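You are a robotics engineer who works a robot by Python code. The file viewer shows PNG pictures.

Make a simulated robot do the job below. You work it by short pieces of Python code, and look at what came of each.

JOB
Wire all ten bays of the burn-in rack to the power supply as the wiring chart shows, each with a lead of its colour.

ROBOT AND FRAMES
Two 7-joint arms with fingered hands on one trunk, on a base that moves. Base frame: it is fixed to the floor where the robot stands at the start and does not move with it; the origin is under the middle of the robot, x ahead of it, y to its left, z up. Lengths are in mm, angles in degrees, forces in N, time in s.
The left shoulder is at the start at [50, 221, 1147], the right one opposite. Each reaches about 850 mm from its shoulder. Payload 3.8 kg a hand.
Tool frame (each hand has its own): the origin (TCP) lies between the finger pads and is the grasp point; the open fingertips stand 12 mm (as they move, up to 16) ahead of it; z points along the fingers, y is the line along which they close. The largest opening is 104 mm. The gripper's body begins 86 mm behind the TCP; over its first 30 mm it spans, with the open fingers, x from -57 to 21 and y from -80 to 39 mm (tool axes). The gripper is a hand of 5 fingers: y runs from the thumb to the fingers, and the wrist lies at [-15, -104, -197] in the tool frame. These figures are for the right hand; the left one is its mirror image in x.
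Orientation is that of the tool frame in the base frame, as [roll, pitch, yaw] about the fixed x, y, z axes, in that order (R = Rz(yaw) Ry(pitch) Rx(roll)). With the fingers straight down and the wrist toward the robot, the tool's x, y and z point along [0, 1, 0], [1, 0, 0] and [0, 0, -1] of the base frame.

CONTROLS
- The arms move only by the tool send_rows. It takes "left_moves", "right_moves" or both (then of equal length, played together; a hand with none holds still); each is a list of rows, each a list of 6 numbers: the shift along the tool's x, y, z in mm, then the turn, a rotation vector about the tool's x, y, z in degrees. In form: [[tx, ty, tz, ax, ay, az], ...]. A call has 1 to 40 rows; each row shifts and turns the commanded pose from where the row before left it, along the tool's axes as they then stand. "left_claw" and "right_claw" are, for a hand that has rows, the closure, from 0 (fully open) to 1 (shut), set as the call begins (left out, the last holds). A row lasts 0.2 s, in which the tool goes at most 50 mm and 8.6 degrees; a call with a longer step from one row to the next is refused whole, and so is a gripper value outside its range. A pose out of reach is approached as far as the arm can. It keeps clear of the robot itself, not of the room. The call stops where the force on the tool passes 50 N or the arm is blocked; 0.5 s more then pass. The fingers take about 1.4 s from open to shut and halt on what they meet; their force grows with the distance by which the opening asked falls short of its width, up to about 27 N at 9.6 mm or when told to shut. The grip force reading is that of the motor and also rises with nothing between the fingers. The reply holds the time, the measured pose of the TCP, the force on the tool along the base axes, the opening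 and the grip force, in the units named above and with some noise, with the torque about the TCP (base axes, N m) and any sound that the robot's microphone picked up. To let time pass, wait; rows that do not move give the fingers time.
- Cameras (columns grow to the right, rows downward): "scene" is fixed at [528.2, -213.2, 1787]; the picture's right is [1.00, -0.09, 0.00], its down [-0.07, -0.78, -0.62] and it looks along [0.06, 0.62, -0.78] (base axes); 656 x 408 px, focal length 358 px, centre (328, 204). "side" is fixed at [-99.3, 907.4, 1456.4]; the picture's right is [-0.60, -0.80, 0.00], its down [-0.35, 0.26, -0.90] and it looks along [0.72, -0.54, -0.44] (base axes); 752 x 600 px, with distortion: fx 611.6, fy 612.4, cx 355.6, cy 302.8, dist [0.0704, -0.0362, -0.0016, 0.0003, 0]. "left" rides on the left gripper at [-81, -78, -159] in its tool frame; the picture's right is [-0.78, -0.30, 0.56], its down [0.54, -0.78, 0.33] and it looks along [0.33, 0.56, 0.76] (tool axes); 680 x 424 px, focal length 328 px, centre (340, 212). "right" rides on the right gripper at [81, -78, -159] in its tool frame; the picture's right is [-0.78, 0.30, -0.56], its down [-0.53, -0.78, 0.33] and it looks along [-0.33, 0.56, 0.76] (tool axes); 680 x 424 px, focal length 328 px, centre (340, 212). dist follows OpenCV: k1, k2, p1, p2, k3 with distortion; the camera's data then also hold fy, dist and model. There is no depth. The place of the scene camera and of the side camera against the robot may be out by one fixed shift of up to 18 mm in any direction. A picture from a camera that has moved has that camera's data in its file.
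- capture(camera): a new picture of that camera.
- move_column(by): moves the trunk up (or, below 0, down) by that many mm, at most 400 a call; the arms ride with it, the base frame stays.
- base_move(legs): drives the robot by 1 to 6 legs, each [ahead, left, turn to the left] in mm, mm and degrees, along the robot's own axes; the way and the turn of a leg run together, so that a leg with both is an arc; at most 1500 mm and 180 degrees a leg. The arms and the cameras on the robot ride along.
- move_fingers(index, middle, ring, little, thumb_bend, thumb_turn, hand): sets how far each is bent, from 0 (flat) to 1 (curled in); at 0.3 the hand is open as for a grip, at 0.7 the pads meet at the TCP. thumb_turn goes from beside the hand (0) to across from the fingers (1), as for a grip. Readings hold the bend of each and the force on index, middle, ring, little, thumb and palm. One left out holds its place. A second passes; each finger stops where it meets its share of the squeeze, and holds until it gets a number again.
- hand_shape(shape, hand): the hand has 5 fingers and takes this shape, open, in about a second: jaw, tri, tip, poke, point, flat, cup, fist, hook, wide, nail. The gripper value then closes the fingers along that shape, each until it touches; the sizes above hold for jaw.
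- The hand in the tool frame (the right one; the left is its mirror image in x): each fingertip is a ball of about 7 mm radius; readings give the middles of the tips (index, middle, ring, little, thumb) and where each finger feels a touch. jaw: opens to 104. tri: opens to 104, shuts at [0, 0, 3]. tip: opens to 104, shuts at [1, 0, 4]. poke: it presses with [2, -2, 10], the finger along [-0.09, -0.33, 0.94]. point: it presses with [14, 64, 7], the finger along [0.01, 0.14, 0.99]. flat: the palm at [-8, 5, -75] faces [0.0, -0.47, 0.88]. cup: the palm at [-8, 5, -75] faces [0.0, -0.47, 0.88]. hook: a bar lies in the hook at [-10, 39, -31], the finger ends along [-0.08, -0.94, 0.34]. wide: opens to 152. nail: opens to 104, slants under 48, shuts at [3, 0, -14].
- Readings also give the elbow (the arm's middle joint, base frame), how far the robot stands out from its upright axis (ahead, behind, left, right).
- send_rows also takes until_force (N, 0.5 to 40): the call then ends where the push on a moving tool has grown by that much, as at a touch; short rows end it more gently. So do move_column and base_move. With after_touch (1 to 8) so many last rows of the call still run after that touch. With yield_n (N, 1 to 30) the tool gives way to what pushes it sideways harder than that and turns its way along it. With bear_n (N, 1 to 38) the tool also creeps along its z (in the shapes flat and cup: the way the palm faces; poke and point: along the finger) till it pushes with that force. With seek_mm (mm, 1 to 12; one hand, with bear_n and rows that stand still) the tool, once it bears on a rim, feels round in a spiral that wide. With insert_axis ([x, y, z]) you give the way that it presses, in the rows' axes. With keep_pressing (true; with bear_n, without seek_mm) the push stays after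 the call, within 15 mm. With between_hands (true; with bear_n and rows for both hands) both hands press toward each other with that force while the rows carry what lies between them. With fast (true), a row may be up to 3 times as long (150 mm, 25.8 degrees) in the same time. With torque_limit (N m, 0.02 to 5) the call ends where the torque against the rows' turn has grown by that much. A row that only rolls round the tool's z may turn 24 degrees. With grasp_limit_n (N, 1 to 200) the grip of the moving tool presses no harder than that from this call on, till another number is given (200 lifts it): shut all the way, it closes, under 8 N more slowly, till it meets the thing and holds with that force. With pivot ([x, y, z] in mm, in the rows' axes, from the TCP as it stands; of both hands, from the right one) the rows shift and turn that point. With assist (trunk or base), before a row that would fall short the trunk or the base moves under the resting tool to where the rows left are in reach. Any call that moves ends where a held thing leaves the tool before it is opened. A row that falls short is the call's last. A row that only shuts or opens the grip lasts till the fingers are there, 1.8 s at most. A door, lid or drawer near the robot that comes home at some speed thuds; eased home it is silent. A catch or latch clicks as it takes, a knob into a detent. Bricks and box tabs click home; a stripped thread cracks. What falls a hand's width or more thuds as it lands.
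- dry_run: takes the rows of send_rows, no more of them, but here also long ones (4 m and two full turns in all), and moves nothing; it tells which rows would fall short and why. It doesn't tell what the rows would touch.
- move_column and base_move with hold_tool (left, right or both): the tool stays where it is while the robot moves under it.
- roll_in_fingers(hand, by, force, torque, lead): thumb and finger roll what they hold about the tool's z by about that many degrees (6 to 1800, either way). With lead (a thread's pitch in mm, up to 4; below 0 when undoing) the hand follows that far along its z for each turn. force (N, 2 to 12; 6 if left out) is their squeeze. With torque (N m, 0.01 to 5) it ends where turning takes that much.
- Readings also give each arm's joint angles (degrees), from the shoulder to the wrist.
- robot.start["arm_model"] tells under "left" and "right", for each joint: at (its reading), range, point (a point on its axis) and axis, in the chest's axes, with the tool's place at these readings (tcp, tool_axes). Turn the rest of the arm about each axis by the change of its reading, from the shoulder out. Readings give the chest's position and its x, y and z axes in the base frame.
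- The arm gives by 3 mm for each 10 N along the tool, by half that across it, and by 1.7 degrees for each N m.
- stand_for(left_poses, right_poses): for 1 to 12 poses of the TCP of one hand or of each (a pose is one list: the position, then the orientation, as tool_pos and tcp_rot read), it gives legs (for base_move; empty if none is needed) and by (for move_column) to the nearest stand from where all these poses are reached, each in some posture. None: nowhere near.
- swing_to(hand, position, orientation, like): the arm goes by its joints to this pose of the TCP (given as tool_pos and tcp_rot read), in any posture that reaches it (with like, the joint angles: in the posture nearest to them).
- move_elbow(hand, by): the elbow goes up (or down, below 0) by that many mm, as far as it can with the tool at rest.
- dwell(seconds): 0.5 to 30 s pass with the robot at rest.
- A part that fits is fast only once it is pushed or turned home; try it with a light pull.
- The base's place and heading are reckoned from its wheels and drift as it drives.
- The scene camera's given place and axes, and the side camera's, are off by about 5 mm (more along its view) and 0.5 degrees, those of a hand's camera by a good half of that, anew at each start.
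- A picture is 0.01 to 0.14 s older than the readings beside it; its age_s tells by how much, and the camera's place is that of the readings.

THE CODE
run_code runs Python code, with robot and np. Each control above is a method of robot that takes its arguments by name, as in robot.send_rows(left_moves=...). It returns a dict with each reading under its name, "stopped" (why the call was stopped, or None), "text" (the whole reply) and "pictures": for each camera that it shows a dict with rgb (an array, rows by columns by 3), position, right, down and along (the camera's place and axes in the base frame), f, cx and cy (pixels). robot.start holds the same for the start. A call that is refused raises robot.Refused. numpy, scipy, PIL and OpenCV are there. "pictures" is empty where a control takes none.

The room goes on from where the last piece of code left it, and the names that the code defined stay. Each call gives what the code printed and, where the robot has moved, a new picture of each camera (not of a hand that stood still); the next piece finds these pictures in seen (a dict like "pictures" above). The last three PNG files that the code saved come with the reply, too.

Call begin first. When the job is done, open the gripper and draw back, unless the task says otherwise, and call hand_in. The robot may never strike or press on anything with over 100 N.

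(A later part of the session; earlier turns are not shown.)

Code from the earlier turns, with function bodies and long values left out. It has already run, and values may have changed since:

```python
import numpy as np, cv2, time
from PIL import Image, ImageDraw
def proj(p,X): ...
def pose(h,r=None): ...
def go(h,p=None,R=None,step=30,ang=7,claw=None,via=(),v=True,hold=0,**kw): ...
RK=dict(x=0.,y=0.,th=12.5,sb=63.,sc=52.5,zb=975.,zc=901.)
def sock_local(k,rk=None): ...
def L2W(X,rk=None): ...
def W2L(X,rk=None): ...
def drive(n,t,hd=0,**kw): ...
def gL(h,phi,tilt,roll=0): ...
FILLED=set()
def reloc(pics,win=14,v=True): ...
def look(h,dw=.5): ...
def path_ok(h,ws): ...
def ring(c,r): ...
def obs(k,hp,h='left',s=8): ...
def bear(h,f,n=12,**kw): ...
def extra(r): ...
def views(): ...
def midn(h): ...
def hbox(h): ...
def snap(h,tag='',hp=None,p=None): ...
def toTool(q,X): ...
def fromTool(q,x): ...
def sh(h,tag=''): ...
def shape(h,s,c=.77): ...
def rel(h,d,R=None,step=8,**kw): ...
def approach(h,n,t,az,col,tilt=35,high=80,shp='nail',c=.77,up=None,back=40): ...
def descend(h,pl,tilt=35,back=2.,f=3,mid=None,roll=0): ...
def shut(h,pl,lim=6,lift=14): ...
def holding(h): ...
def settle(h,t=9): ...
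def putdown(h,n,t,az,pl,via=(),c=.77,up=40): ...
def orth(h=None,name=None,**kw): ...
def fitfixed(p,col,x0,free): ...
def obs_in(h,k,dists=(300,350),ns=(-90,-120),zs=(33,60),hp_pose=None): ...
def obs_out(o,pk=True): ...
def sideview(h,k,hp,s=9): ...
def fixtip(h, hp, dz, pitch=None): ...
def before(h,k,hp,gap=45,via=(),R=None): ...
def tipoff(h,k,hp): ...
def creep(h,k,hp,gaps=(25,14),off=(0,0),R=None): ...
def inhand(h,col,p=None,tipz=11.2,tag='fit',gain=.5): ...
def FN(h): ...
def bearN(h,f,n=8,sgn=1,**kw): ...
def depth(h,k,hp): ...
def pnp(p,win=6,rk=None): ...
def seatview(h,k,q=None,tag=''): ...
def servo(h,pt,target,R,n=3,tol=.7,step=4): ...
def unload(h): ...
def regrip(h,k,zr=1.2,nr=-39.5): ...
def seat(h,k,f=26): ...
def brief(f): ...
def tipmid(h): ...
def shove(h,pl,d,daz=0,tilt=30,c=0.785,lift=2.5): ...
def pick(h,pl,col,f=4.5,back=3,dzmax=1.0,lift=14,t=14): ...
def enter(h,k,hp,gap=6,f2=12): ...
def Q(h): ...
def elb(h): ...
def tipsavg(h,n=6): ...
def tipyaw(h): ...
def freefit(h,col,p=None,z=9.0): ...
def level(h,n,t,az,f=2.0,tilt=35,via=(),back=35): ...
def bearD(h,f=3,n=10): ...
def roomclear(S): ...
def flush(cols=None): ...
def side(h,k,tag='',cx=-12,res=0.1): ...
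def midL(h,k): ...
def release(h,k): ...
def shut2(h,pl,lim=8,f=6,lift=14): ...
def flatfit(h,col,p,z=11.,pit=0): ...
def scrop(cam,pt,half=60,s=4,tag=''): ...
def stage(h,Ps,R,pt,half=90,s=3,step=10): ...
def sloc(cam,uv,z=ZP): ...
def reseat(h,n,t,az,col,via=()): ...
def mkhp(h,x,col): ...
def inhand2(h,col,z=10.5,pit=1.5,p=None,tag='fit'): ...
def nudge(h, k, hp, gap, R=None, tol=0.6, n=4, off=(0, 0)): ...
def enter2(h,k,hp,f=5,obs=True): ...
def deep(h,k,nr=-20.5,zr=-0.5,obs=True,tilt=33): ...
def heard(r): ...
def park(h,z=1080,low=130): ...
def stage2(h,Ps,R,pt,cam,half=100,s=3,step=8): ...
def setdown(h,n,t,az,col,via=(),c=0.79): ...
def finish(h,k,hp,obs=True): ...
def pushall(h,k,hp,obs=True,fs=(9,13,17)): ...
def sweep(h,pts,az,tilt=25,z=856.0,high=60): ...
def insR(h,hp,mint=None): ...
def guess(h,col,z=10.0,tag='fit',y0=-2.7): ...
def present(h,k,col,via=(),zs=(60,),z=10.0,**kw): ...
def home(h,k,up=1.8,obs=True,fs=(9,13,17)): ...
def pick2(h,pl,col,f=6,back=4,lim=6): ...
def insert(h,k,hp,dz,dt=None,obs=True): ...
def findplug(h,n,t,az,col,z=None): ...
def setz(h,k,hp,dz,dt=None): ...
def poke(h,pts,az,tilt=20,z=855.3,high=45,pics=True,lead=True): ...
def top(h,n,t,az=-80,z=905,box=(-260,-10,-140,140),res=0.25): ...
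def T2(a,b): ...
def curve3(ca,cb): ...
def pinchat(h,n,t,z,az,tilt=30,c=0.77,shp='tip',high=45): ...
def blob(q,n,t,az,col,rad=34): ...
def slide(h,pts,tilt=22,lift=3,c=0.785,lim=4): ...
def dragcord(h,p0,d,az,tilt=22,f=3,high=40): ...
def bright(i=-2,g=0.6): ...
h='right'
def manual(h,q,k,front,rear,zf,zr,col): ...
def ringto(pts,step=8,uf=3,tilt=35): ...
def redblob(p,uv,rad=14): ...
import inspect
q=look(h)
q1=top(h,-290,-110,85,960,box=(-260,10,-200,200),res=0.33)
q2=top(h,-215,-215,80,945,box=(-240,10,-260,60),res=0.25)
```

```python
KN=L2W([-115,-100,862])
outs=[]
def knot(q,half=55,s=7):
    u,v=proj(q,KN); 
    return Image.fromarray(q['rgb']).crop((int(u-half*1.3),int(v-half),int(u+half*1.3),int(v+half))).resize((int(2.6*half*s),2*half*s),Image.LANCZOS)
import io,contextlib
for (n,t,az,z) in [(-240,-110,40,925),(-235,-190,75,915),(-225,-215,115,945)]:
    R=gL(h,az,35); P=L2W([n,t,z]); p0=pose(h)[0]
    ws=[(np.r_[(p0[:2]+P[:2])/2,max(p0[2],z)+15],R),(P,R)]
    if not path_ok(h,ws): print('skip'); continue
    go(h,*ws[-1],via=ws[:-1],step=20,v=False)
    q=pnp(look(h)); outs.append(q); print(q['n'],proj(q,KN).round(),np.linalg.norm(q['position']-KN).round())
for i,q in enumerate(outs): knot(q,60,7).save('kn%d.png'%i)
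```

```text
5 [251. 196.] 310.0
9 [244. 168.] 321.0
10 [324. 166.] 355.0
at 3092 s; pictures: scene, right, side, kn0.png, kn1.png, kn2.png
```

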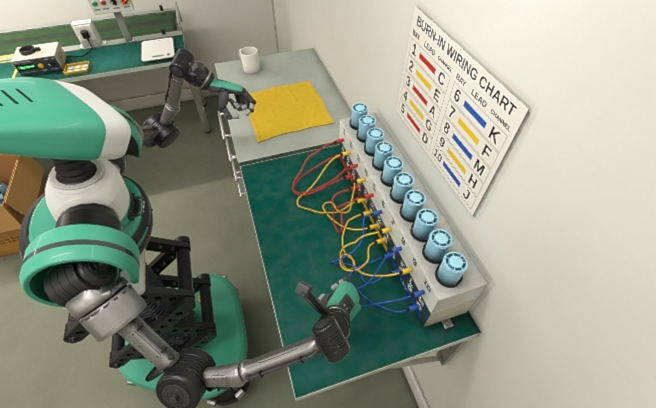

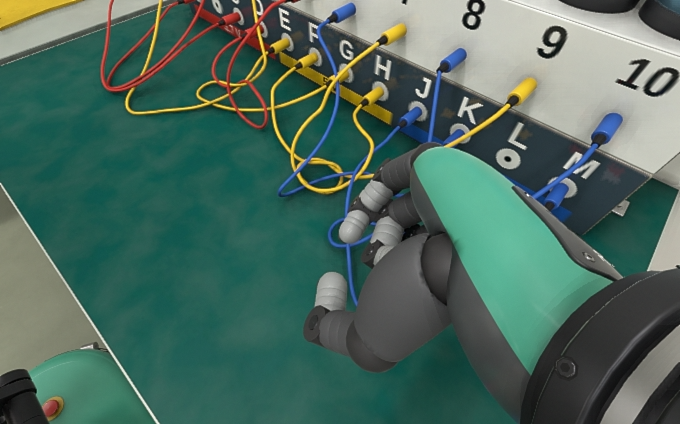

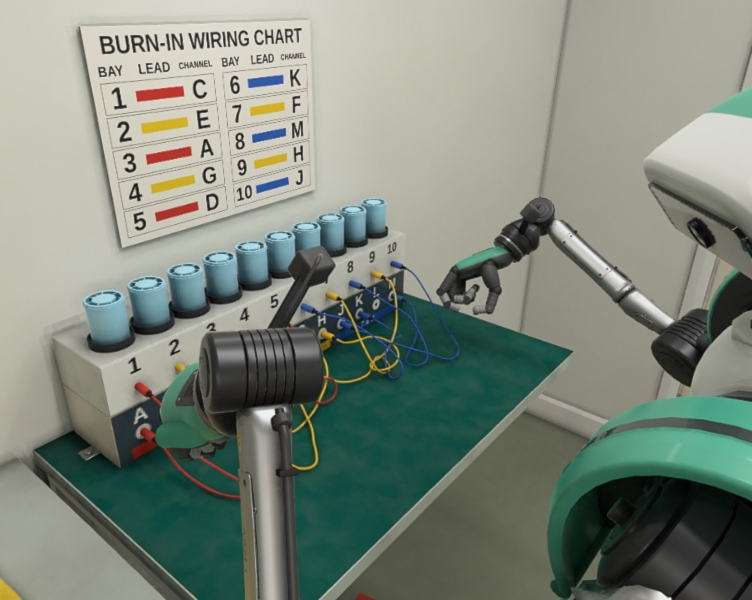

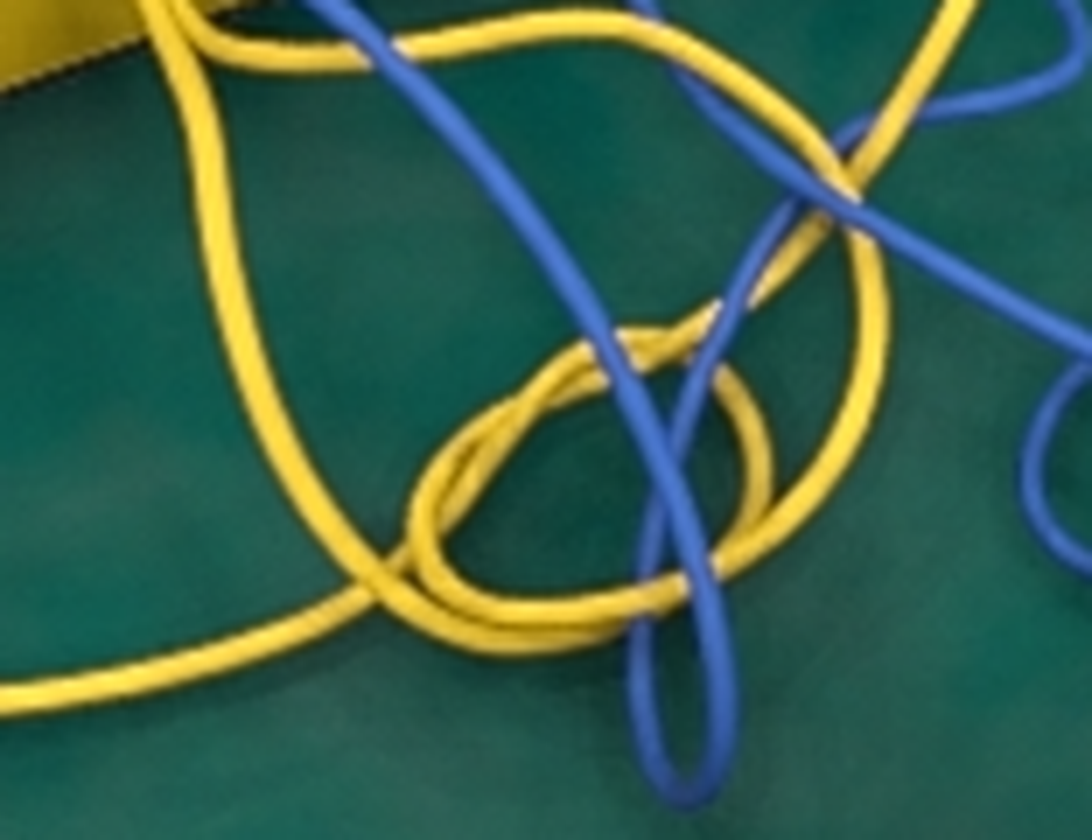

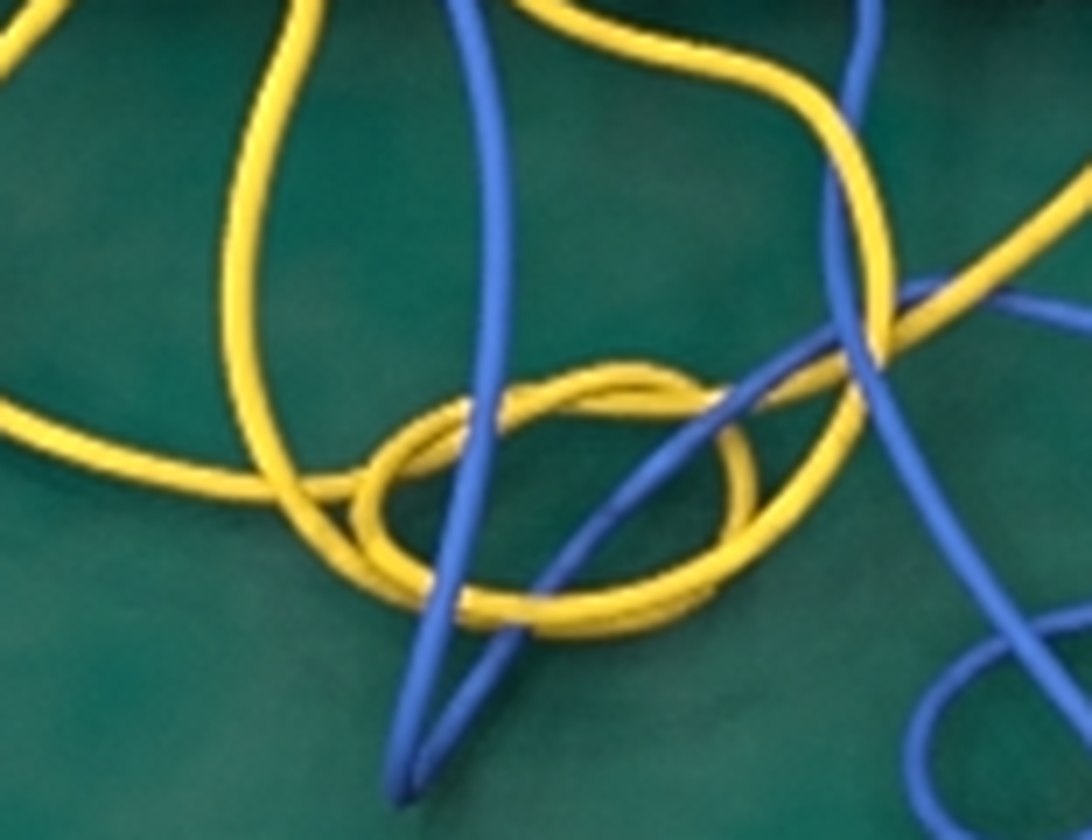

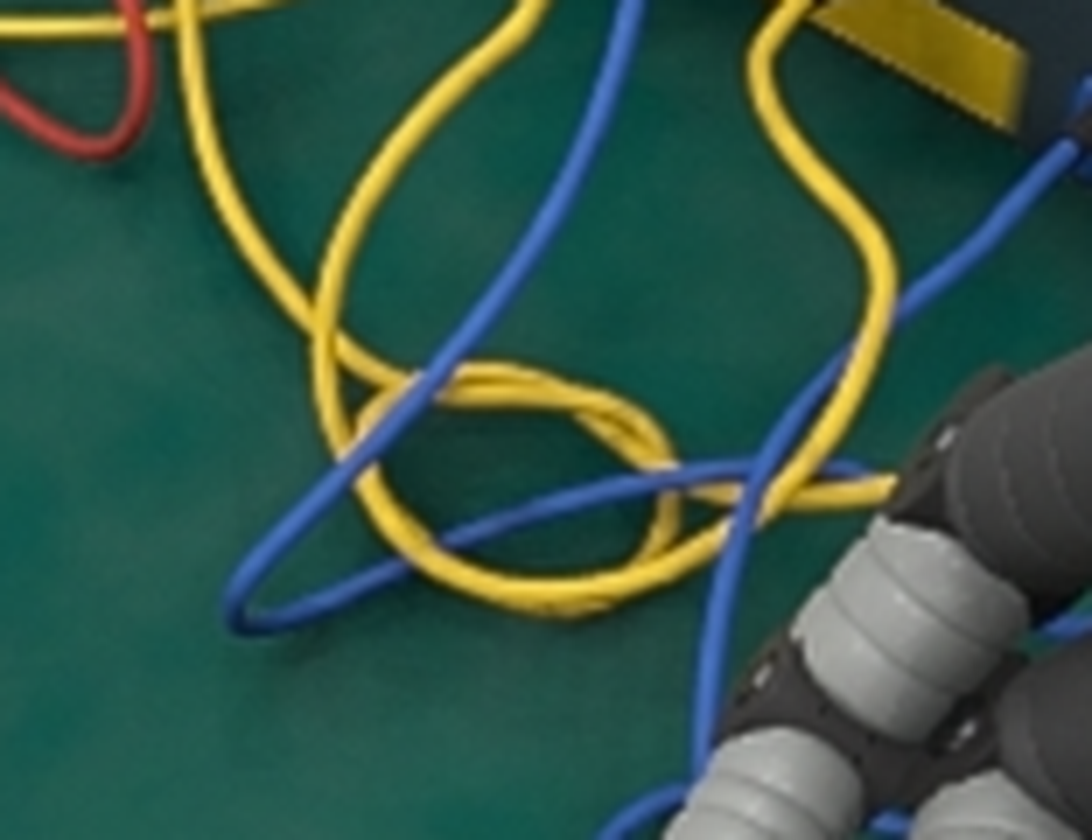

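```python
q3=top(h,-270,-350,80,970,box=(-260,10,-380,-60),res=0.27)
Image.fromarray(q3['rgb']).crop((60,0,460,300)).resize((1600,1200),Image.BICUBIC).save('chk4.png')
```

```text
at 3096 s; pictures: scene, right, side, t205.png, chk4.png
```

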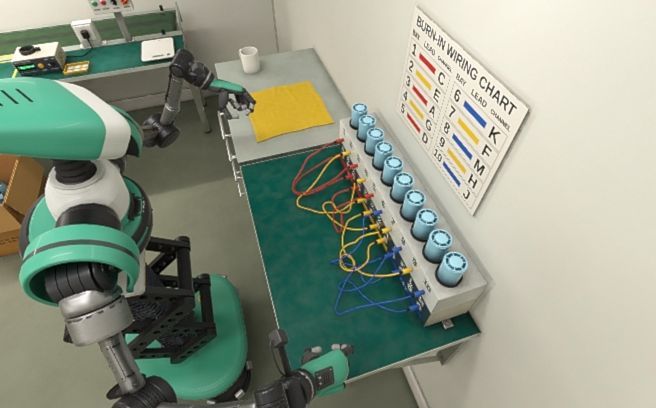

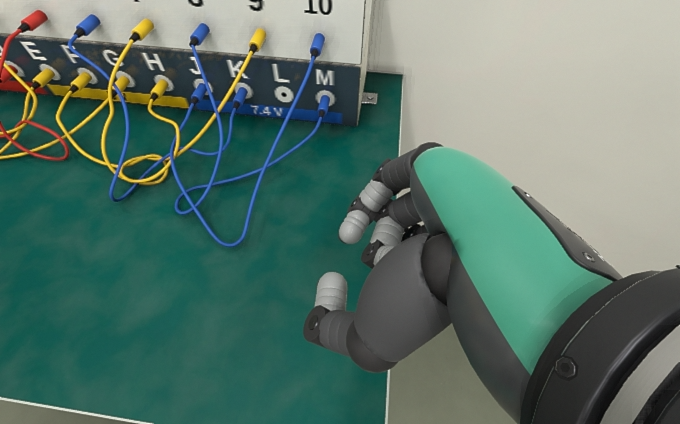

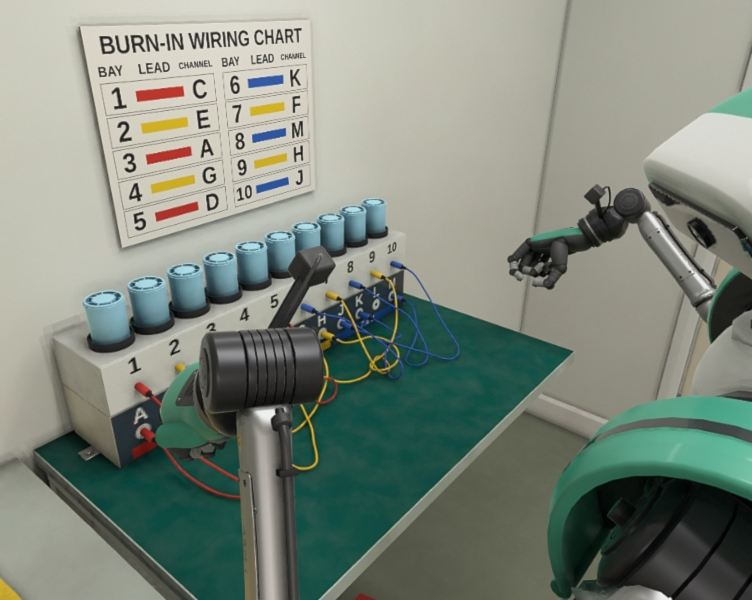

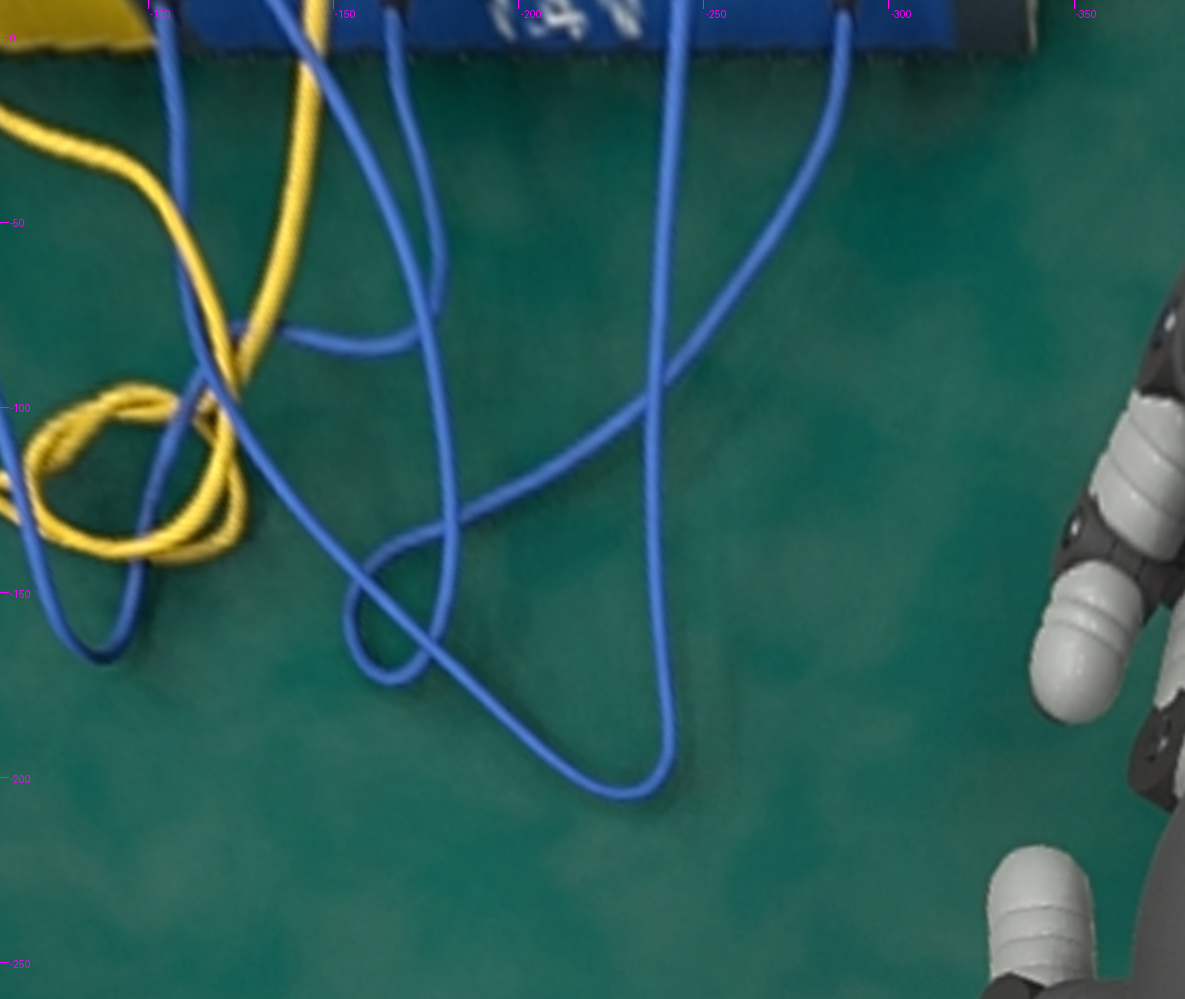

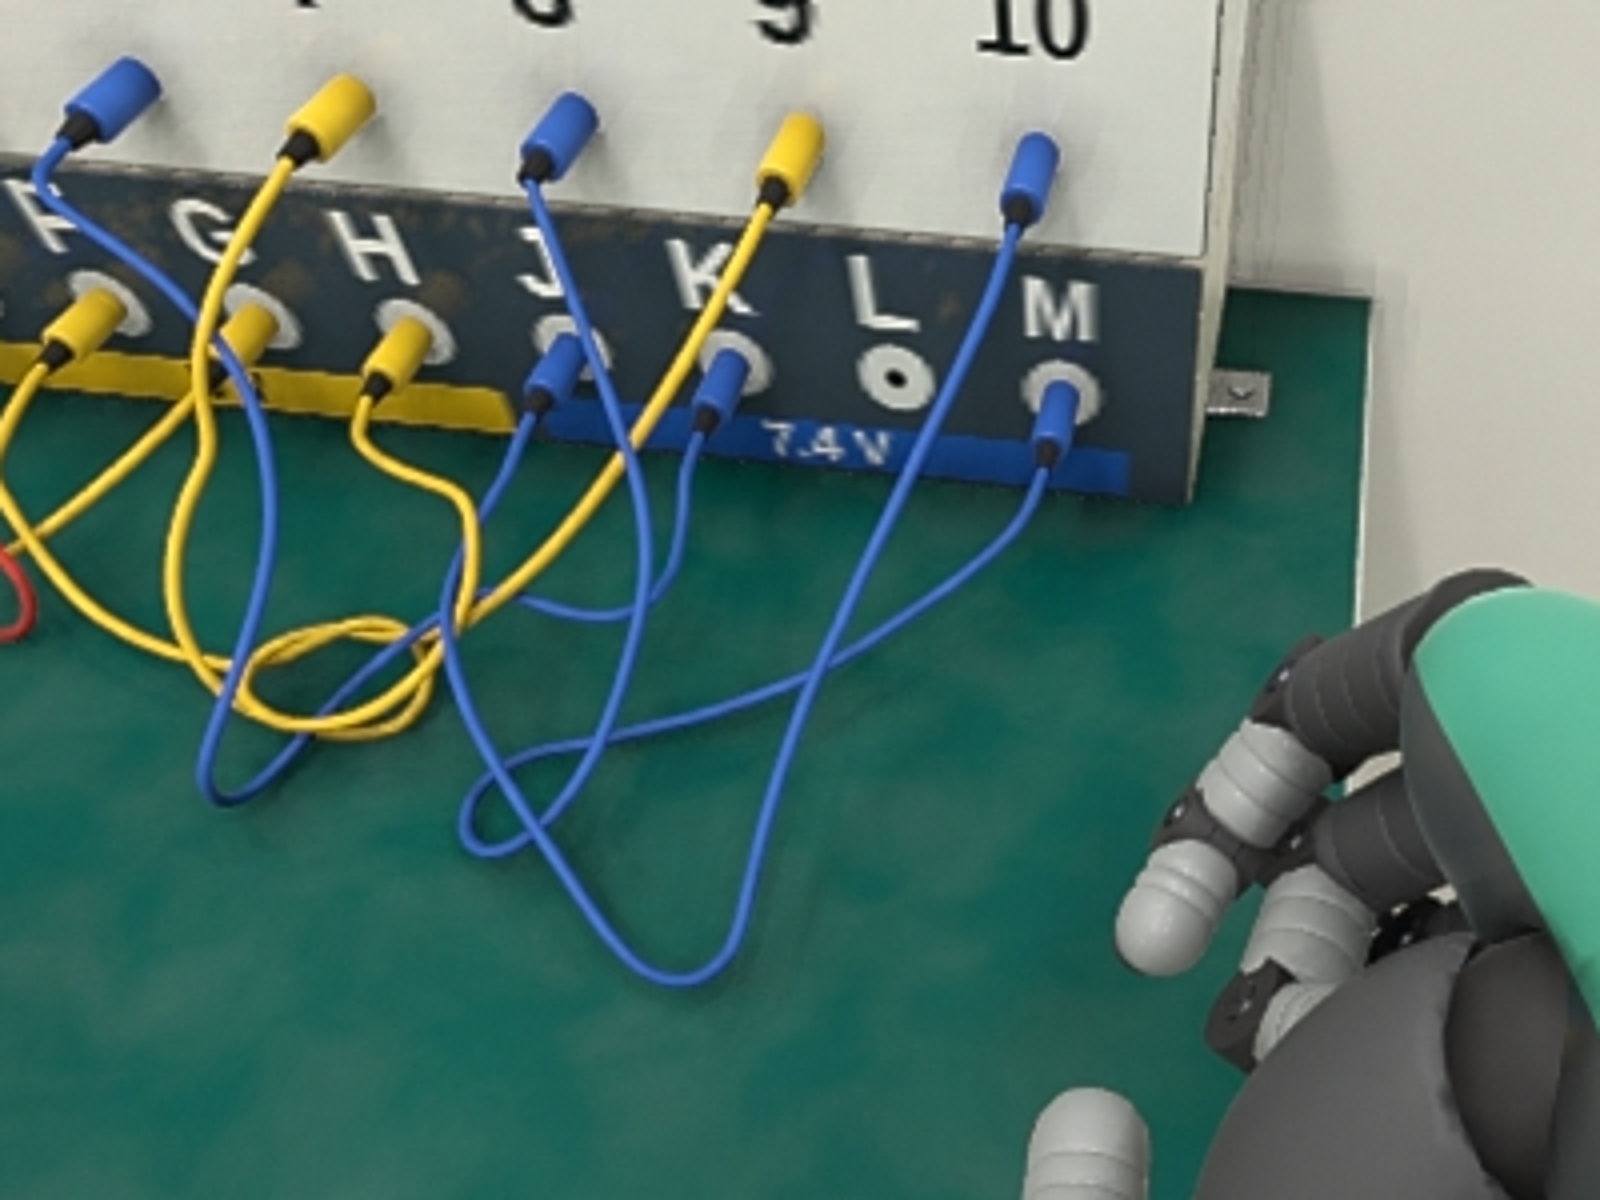

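```python
R=gL(h,0,24); P=L2W([-80,-250,1000]); p0=pose(h)[0]
ws=[(L2W([-220,-300,1010]),gL(h,40,30)),(P,R)]
FL=[]
if path_ok(h,ws):
    go(h,*ws[-1],via=ws[:-1],step=20,v=False,hold=1)
    q=pnp(look(h)); FL.append(q); print(q['n'],W2L(q['position']).round(),Q(h))
    for t in (-140,):
        P=L2W([-80,t,1000])
        if path_ok(h,[(P,R)]):
            go(h,P,R,step=20,v=False,hold=1)
            q=pnp(look(h)); FL.append(q); print(q['n'],W2L(q['position']).round(),Q(h))
for i,q in enumerate(FL):
    Image.fromarray(q['rgb']).crop((200,0,460,424)).resize((780,1272),Image.LANCZOS).save('fl%d.png'%i)
```

```text
5 [ -75. -172. 1176.] [  66.   25.  -28.   77.   -2. -108.   99.]
8 [ -73.  -56. 1179.] [  70.   13.  -34.   74.   -6. -115.  107.]
at 3102 s; pictures: scene, right, side, fl0.png, fl1.png
```

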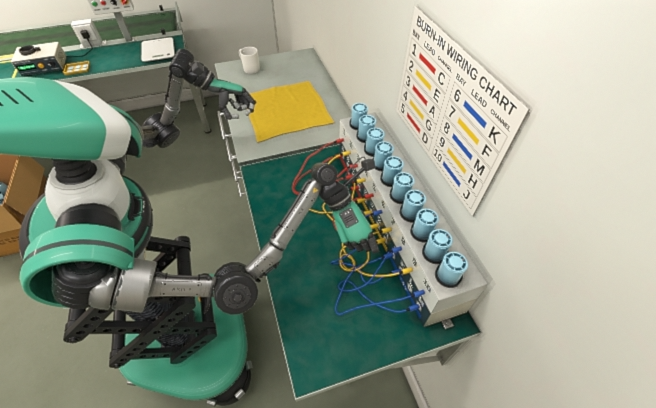

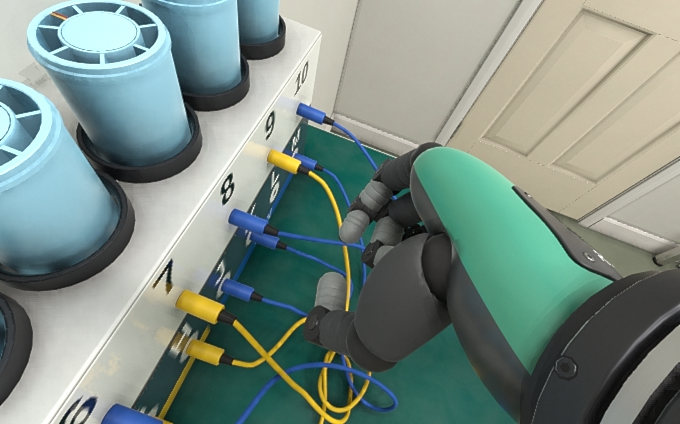

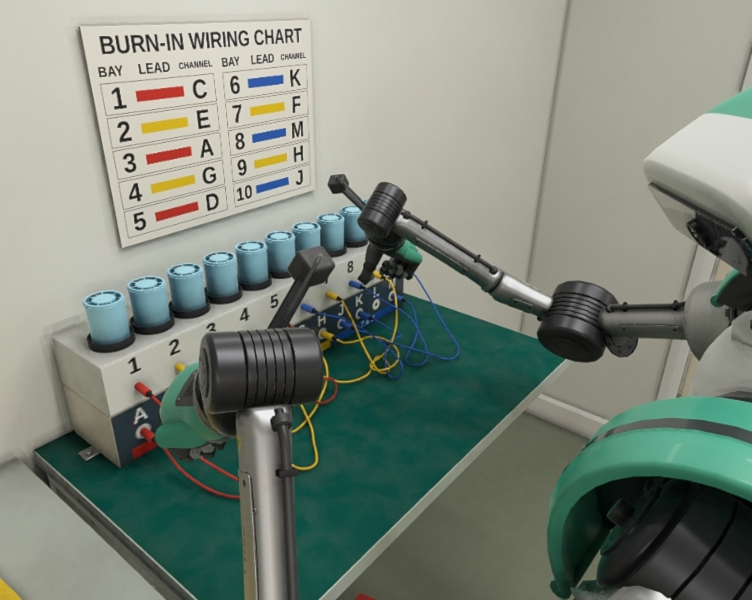

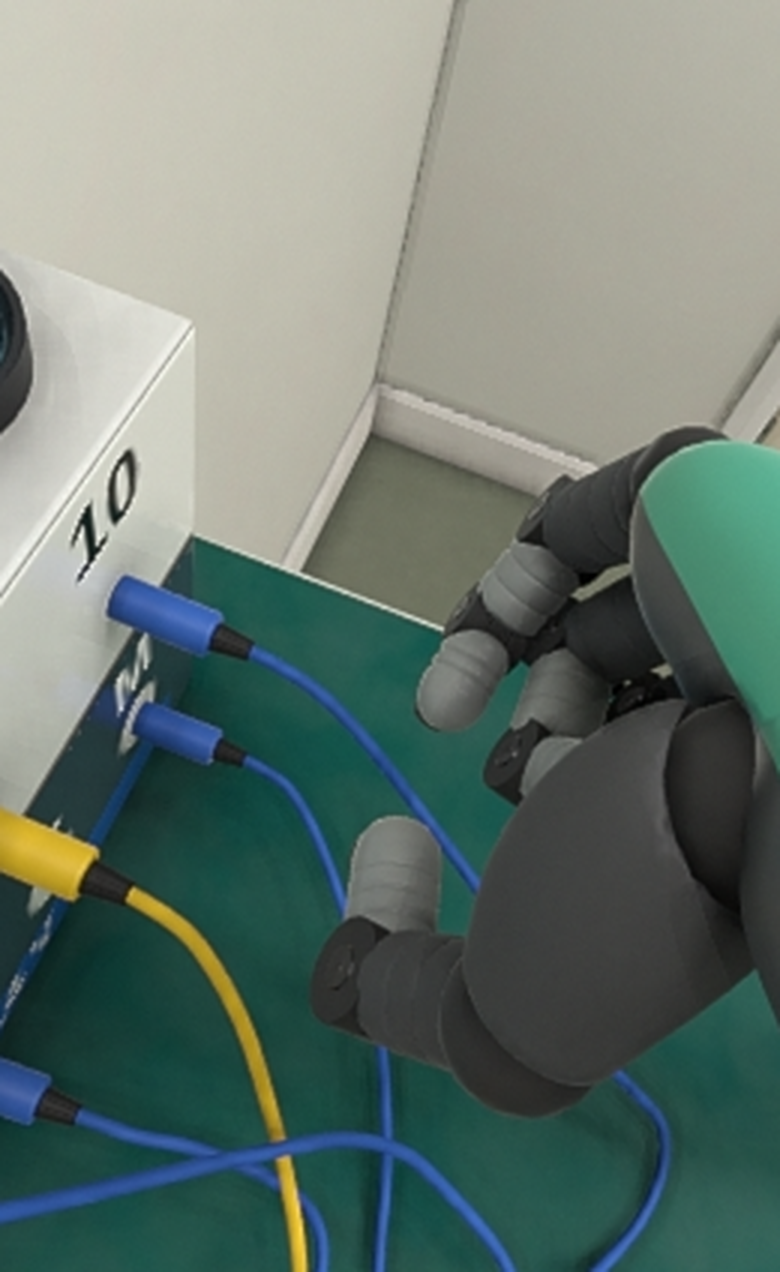

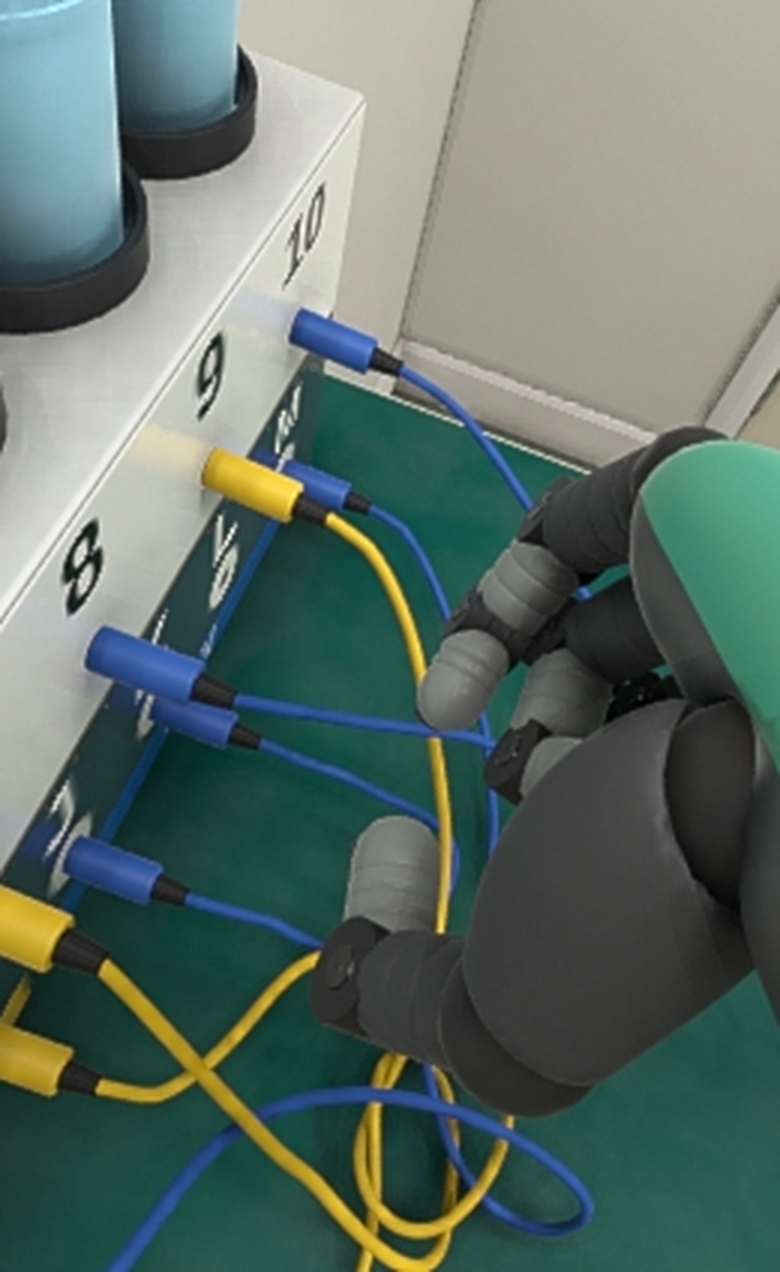

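```python
for tb in (200,300,400,500):
    drive(-745,tb)
    reloc([look('right')],win=14)
    q=pnp(look(h)); FL.append(q); print(q['n'],W2L(q['position']).round(),W2L(pose(h)[0]).round())
import cv2
def plugtile(k):
    S=sock_local(k); cands=[]
    for q in FL:
        if q['n']<4: continue
        u,v=proj(q,L2W(S+[-13,0,0]))
        if not(120<u<335 and 25<v<400): continue
        C=W2L(q['position'])
        pen=0
        for k2 in map(str,range(1,11)):
            if k2!=k:
                u2,v2=proj(q,L2W(sock_local(k2)+[-13,0,0]))
                if np.hypot(u2-u,v2-v)<24: pen=400
        cands.append((abs(C[1]-S[1]-30)+pen,len(cands),q))
    if not cands: return None
    q=min(cands)[2]
    res=0.125; ns=np.arange(-45,12,res); ts=np.arange(14,-14,-res)
    N,T=np.meshgrid(ns,ts)
    pts=np.array([L2W([n,S[1],S[2]]) for n in (0,1)]); o=pts[0]; en=pts[1]-pts[0]; et=L2W([0,S[1]+1,S[2]])-o
    X=o+N[...,None]*en+T[...,None]*et
    uv=np.array([[proj(q,X[i,j]) for j in (0,-1)] for i in (0,-1)]).reshape(4,2).astype(np.float32)
    H=cv2.getPerspectiveTransform(np.float32([[0,0],[len(ns)-1,0],[0,len(ts)-1],[len(ns)-1,len(ts)-1]]),uv)
    im=Image.fromarray(cv2.warpPerspective(q['rgb'],H,(len(ns),len(ts)),flags=cv2.INTER_CUBIC|cv2.WARP_INVERSE_MAP))
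    d=ImageDraw.Draw(im)
    for n in (0,-26): 
        x=(n+45)/res; d.line([(x,0),(x,50)],fill=(255,0,255)); d.line([(x,174),(x,224)],fill=(255,0,255))
    d.text((5,5),k+' lm%d'%q['n'],fill=(255,255,255))
    return im
keys=[str(i) for i in range(1,11)]+list('ACDEFGHJKM')
tiles=[plugtile(k) for k in keys]
W,Hh=456,224
sheet=Image.new('RGB',(4*(W+6),5*(Hh+6)))
for i,t in enumerate(tiles):
    if t is not None: sheet.paste(t,((i%4)*(W+6),(i//4)*(Hh+6)))
    else: print('none',keys[i])
sheet.save('sheet.png')
```

```text
base [-745.85  200.21   -0.1 ] None
reloc [8] moved [-1.18  1.54  0.14] res 0.03
8 [ -75.   43. 1179.] [ -81.  -38. 1002.]
base [-746.96  300.78   -0.14] None
reloc [8] moved [0.52 2.16 0.23] res 0.03
8 [ -75.  145. 1179.] [ -80.   65. 1001.]
base [-745.18  399.4    -0.28] None
reloc [9] moved [-0.37  2.3   0.11] res 0.12
9 [ -73.  246. 1178.] [ -78.  164. 1002.]
base [-742.34  505.66   -0.28] None
reloc [9] moved [0.41 2.43 0.06] res 0.06
9 [ -73.  346. 1179.] [ -78.  265. 1002.]
at 3112 s; pictures: scene, right, left, side, sheet.png
```

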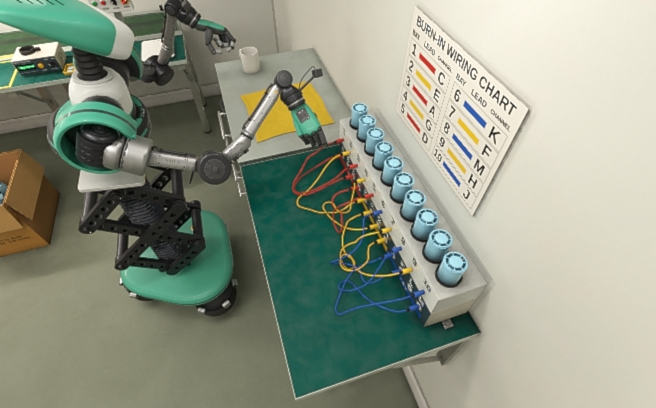

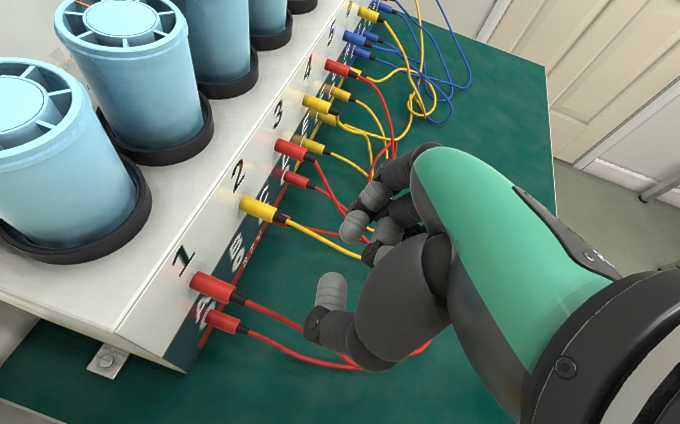

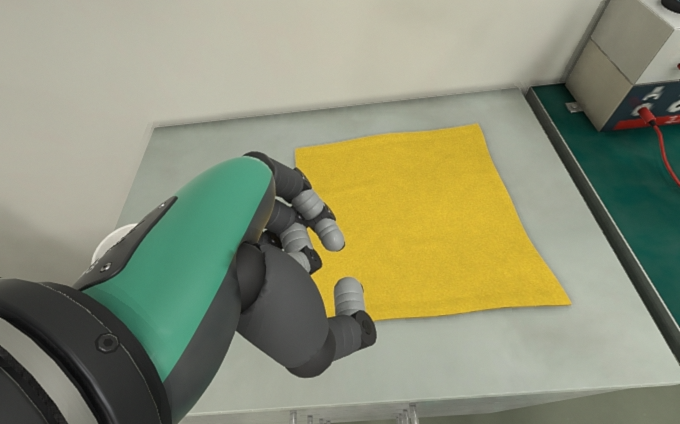

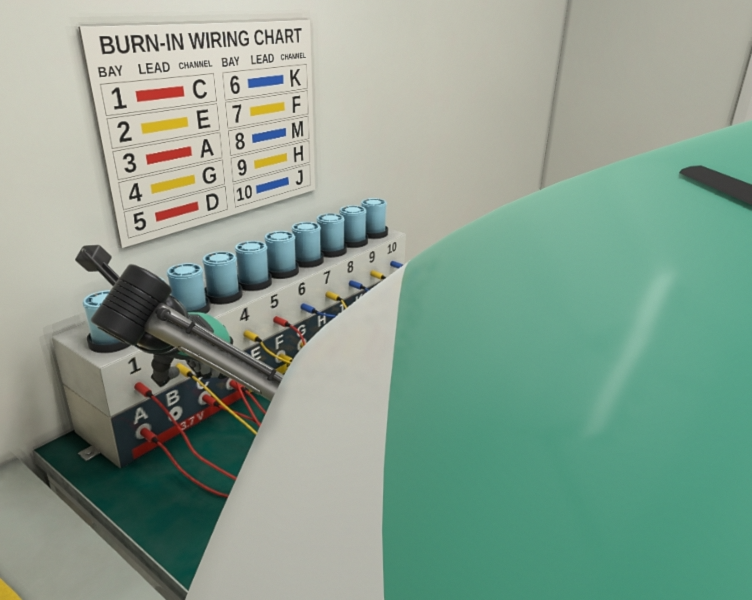

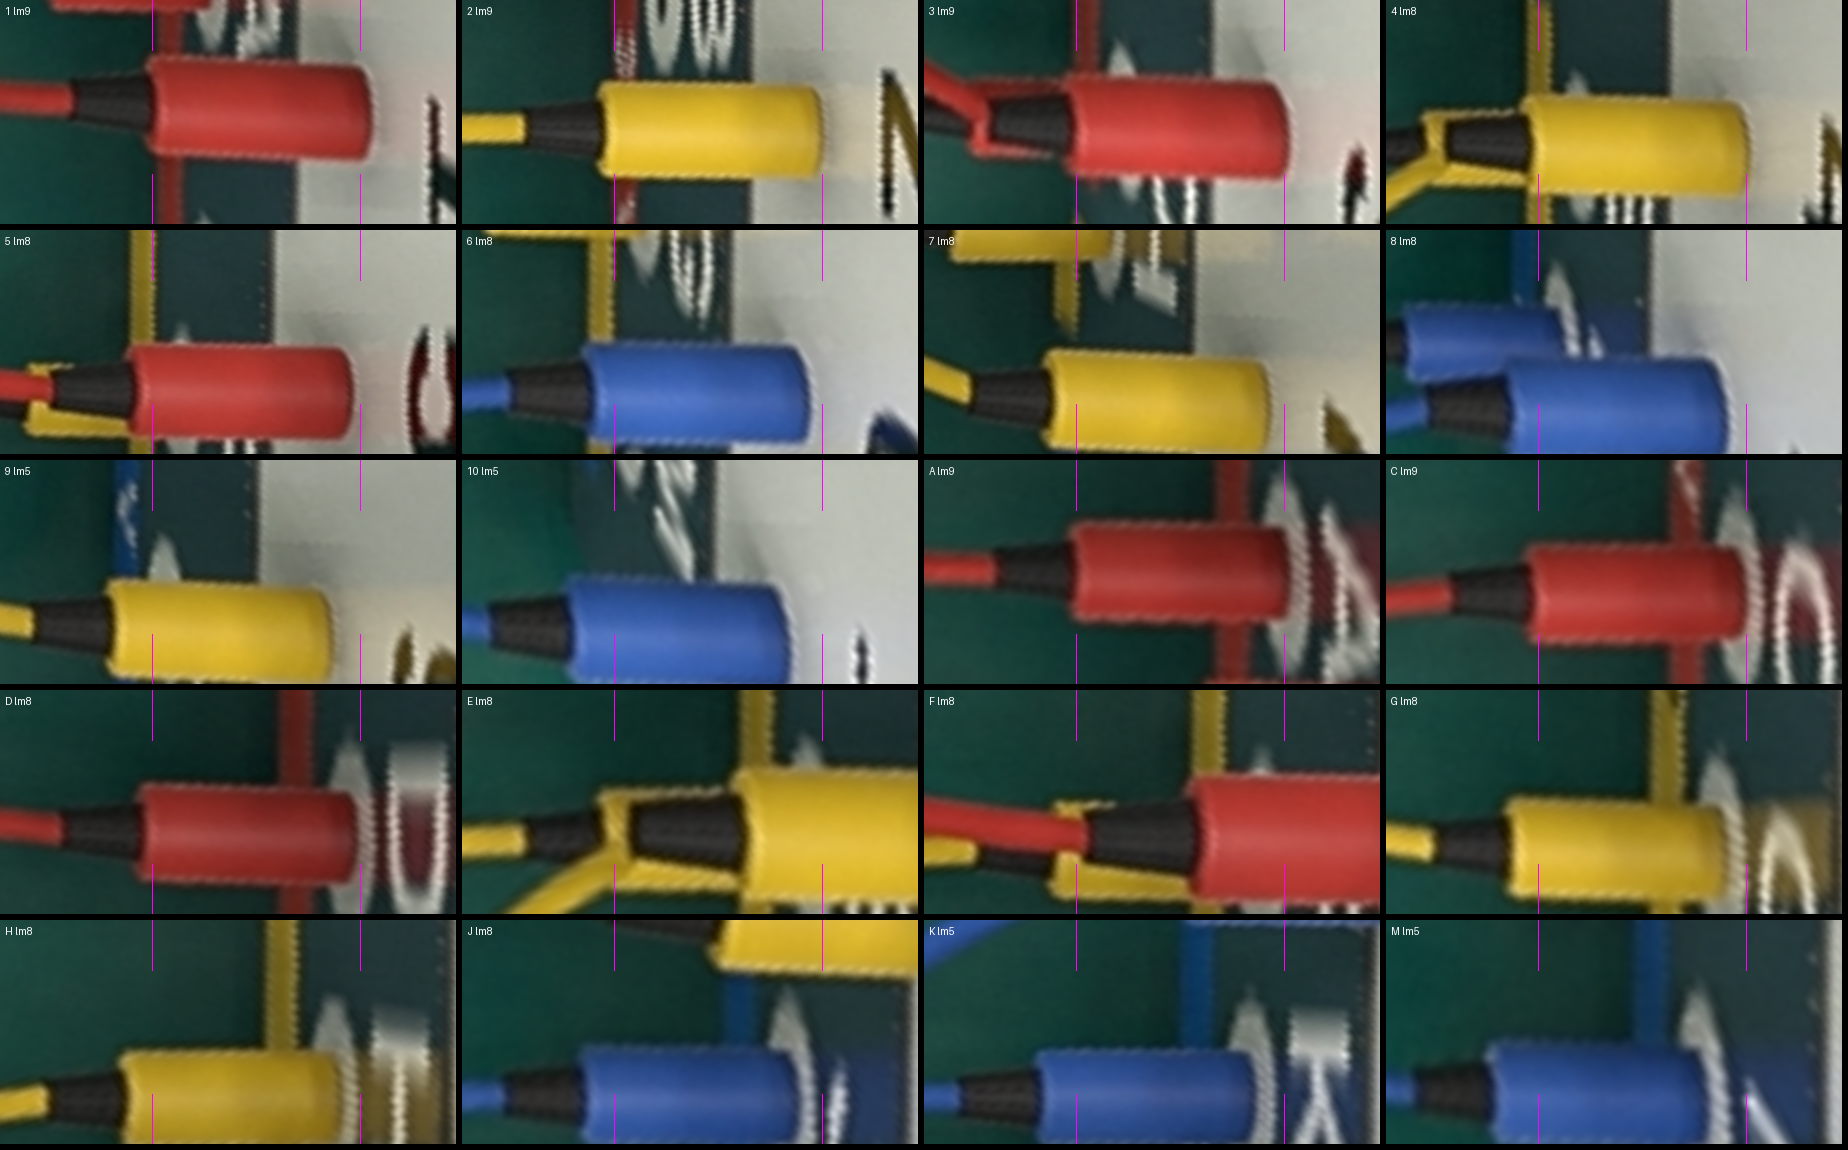

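```python
FL2=[]
for q in FL:
    q2=pnp(pnp(q,win=16)); FL2.append(q2); print(q2['n'],W2L(q2['position']).round(1))
def plugtile(k):
    S=sock_local(k); cands=[]
    for q in FL2:
        if q['n']<4: continue
        u,v=proj(q,L2W(S+[-13,0,0]))
        if not(120<u<345 and 25<v<400): continue
        C=W2L(q['position']); pen=0
        if S[2]<900:
            f=(C[2]-962.7)/(C[2]-S[2]); tt=C[1]+(S[1]-C[1])*f
            if min(abs(tt-sock_local(str(i))[1]) for i in range(1,11))<13: pen=400
        cands.append((abs(C[1]-S[1]-30)+pen,len(cands),q))
    q=min(cands)[2]
    res=0.125; ns=np.arange(-45,12,res); ts=np.arange(14,-14,-res)
    uv=np.float32([proj(q,L2W(S+[n,t,0])) for t in (ts[0],ts[-1]) for n in (ns[0],ns[-1])])
    H=cv2.getPerspectiveTransform(np.float32([[0,0],[len(ns)-1,0],[0,len(ts)-1],[len(ns)-1,len(ts)-1]]),uv)
    im=Image.fromarray(cv2.warpPerspective(q['rgb'],H,(len(ns),len(ts)),flags=cv2.INTER_CUBIC|cv2.WARP_INVERSE_MAP))
    d=ImageDraw.Draw(im)
    for n in (0,-26): 
        x=(n+45)/res; d.line([(x,0),(x,55)],fill=(255,0,255)); d.line([(x,169),(x,224)],fill=(255,0,255))
    d.text((5,5),k+' lm%d'%q['n'],fill=(255,255,255))
    return im
sheet=Image.new('RGB',(4*(W+6),5*(Hh+6)))
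for i,k in enumerate(keys): sheet.paste(plugtile(k),((i%4)*(W+6),(i//4)*(Hh+6)))
sheet.save('sheet2.png')
```

```text
0 [ -86.6 -175.2 1172.5]
0 [ -83.5  -60.  1174.9]
0 [ -85.2   41.4 1174.8]
0 [ -83.6  144.3 1174.9]
0 [ -76.4  247.4 1176.3]
0 [ -77.2  347.5 1176.8]
Traceback (most recent call last):
  File "code304", line 26, in <module>
    for i,k in enumerate(keys): sheet.paste(plugtile(k),((i%4)*(W+6),(i//4)*(Hh+6)))
                                            ~~~~~~~~^^^
  File "code304", line 15, in plugtile
    q=min(cands)[2]
      ~~~^^^^^^^
ValueError: min() iterable argument is empty
at 3112 s; pictures: none, as the robot has not moved
```

```python
print(RK)
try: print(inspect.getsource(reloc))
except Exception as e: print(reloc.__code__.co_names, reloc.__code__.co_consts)
for q in FL: print(W2L(q['position']).round(1))
```

```text
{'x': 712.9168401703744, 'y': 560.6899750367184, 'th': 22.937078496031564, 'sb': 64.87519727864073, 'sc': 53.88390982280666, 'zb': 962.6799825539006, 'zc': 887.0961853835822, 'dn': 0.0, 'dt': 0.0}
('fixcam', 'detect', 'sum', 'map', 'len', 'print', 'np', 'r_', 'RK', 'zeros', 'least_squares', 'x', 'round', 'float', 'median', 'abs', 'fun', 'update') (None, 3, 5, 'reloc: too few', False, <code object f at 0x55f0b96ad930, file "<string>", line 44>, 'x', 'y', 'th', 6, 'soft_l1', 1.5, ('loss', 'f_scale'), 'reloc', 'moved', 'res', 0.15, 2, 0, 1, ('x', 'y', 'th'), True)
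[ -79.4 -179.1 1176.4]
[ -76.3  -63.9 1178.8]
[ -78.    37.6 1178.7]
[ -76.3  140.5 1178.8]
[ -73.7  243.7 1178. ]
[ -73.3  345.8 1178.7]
at 3112 s; pictures: none, as the robot has not moved
```

```python
mv=np.array([[-1.18,1.54,0.14],[0.52,2.16,0.23],[-0.37,2.3,0.11],[0.41,2.43,0.06]])
RKS=[]
for i in range(6):
    s=mv[max(i-1,0):].sum(0) if i<5 else np.zeros(3)
    rk=dict(RK); rk['x']-=s[0]; rk['y']-=s[1]; rk['th']-=s[2]; RKS.append(rk)
    print(W2L(FL[i]['position'],rk).round(1))
def plugtile(k):
    S=sock_local(k); cands=[]
    for q,rk in zip(FL,RKS):
        u,v=proj(q,L2W(S+[-13,0,0],rk))
        if not(120<u<345 and 25<v<400): continue
        C=W2L(q['position'],rk); pen=0
        if S[2]<900:
            f=(C[2]-962.7)/(C[2]-S[2]); tt=C[1]+(S[1]-C[1])*f
            if min(abs(tt-sock_local(str(i))[1]) for i in range(1,11))<13: pen=400
        cands.append((abs(C[1]-S[1]-30)+pen,len(cands),q,rk))
    q,rk=min(cands)[2:]
    res=0.125; ns=np.arange(-45,12,res); ts=np.arange(14,-14,-res)
    uv=np.float32([proj(q,L2W(S+[n,t,0],rk)) for t in (ts[0],ts[-1]) for n in (ns[0],ns[-1])])
    H=cv2.getPerspectiveTransform(np.float32([[0,0],[len(ns)-1,0],[0,len(ts)-1],[len(ns)-1,len(ts)-1]]),uv)
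    im=Image.fromarray(cv2.warpPerspective(q['rgb'],H,(len(ns),len(ts)),flags=cv2.INTER_CUBIC|cv2.WARP_INVERSE_MAP))
    d=ImageDraw.Draw(im)
    for n in (0,-26): 
        x=(n+45)/res; d.line([(x,0),(x,55)],fill=(255,0,255)); d.line([(x,169),(x,224)],fill=(255,0,255))
    d.text((5,5),k+' lm%d'%q['n'],fill=(255,255,255))
    return im
sheet=Image.new('RGB',(4*(W+6),5*(Hh+6)))
for i,k in enumerate(keys): sheet.paste(plugtile(k),((i%4)*(W+6),(i//4)*(Hh+6)))
sheet.save('sheet2.png')
```

```text
[ -75.1 -171.8 1176.4]
[ -73.1  -56.6 1178.8]
[ -75.1   43.2 1178.7]
[ -74.9  144.6 1178.8]
[ -72.6  245.7 1178. ]
[ -73.3  345.8 1178.7]
at 3112 s; pictures: sheet2.png
```

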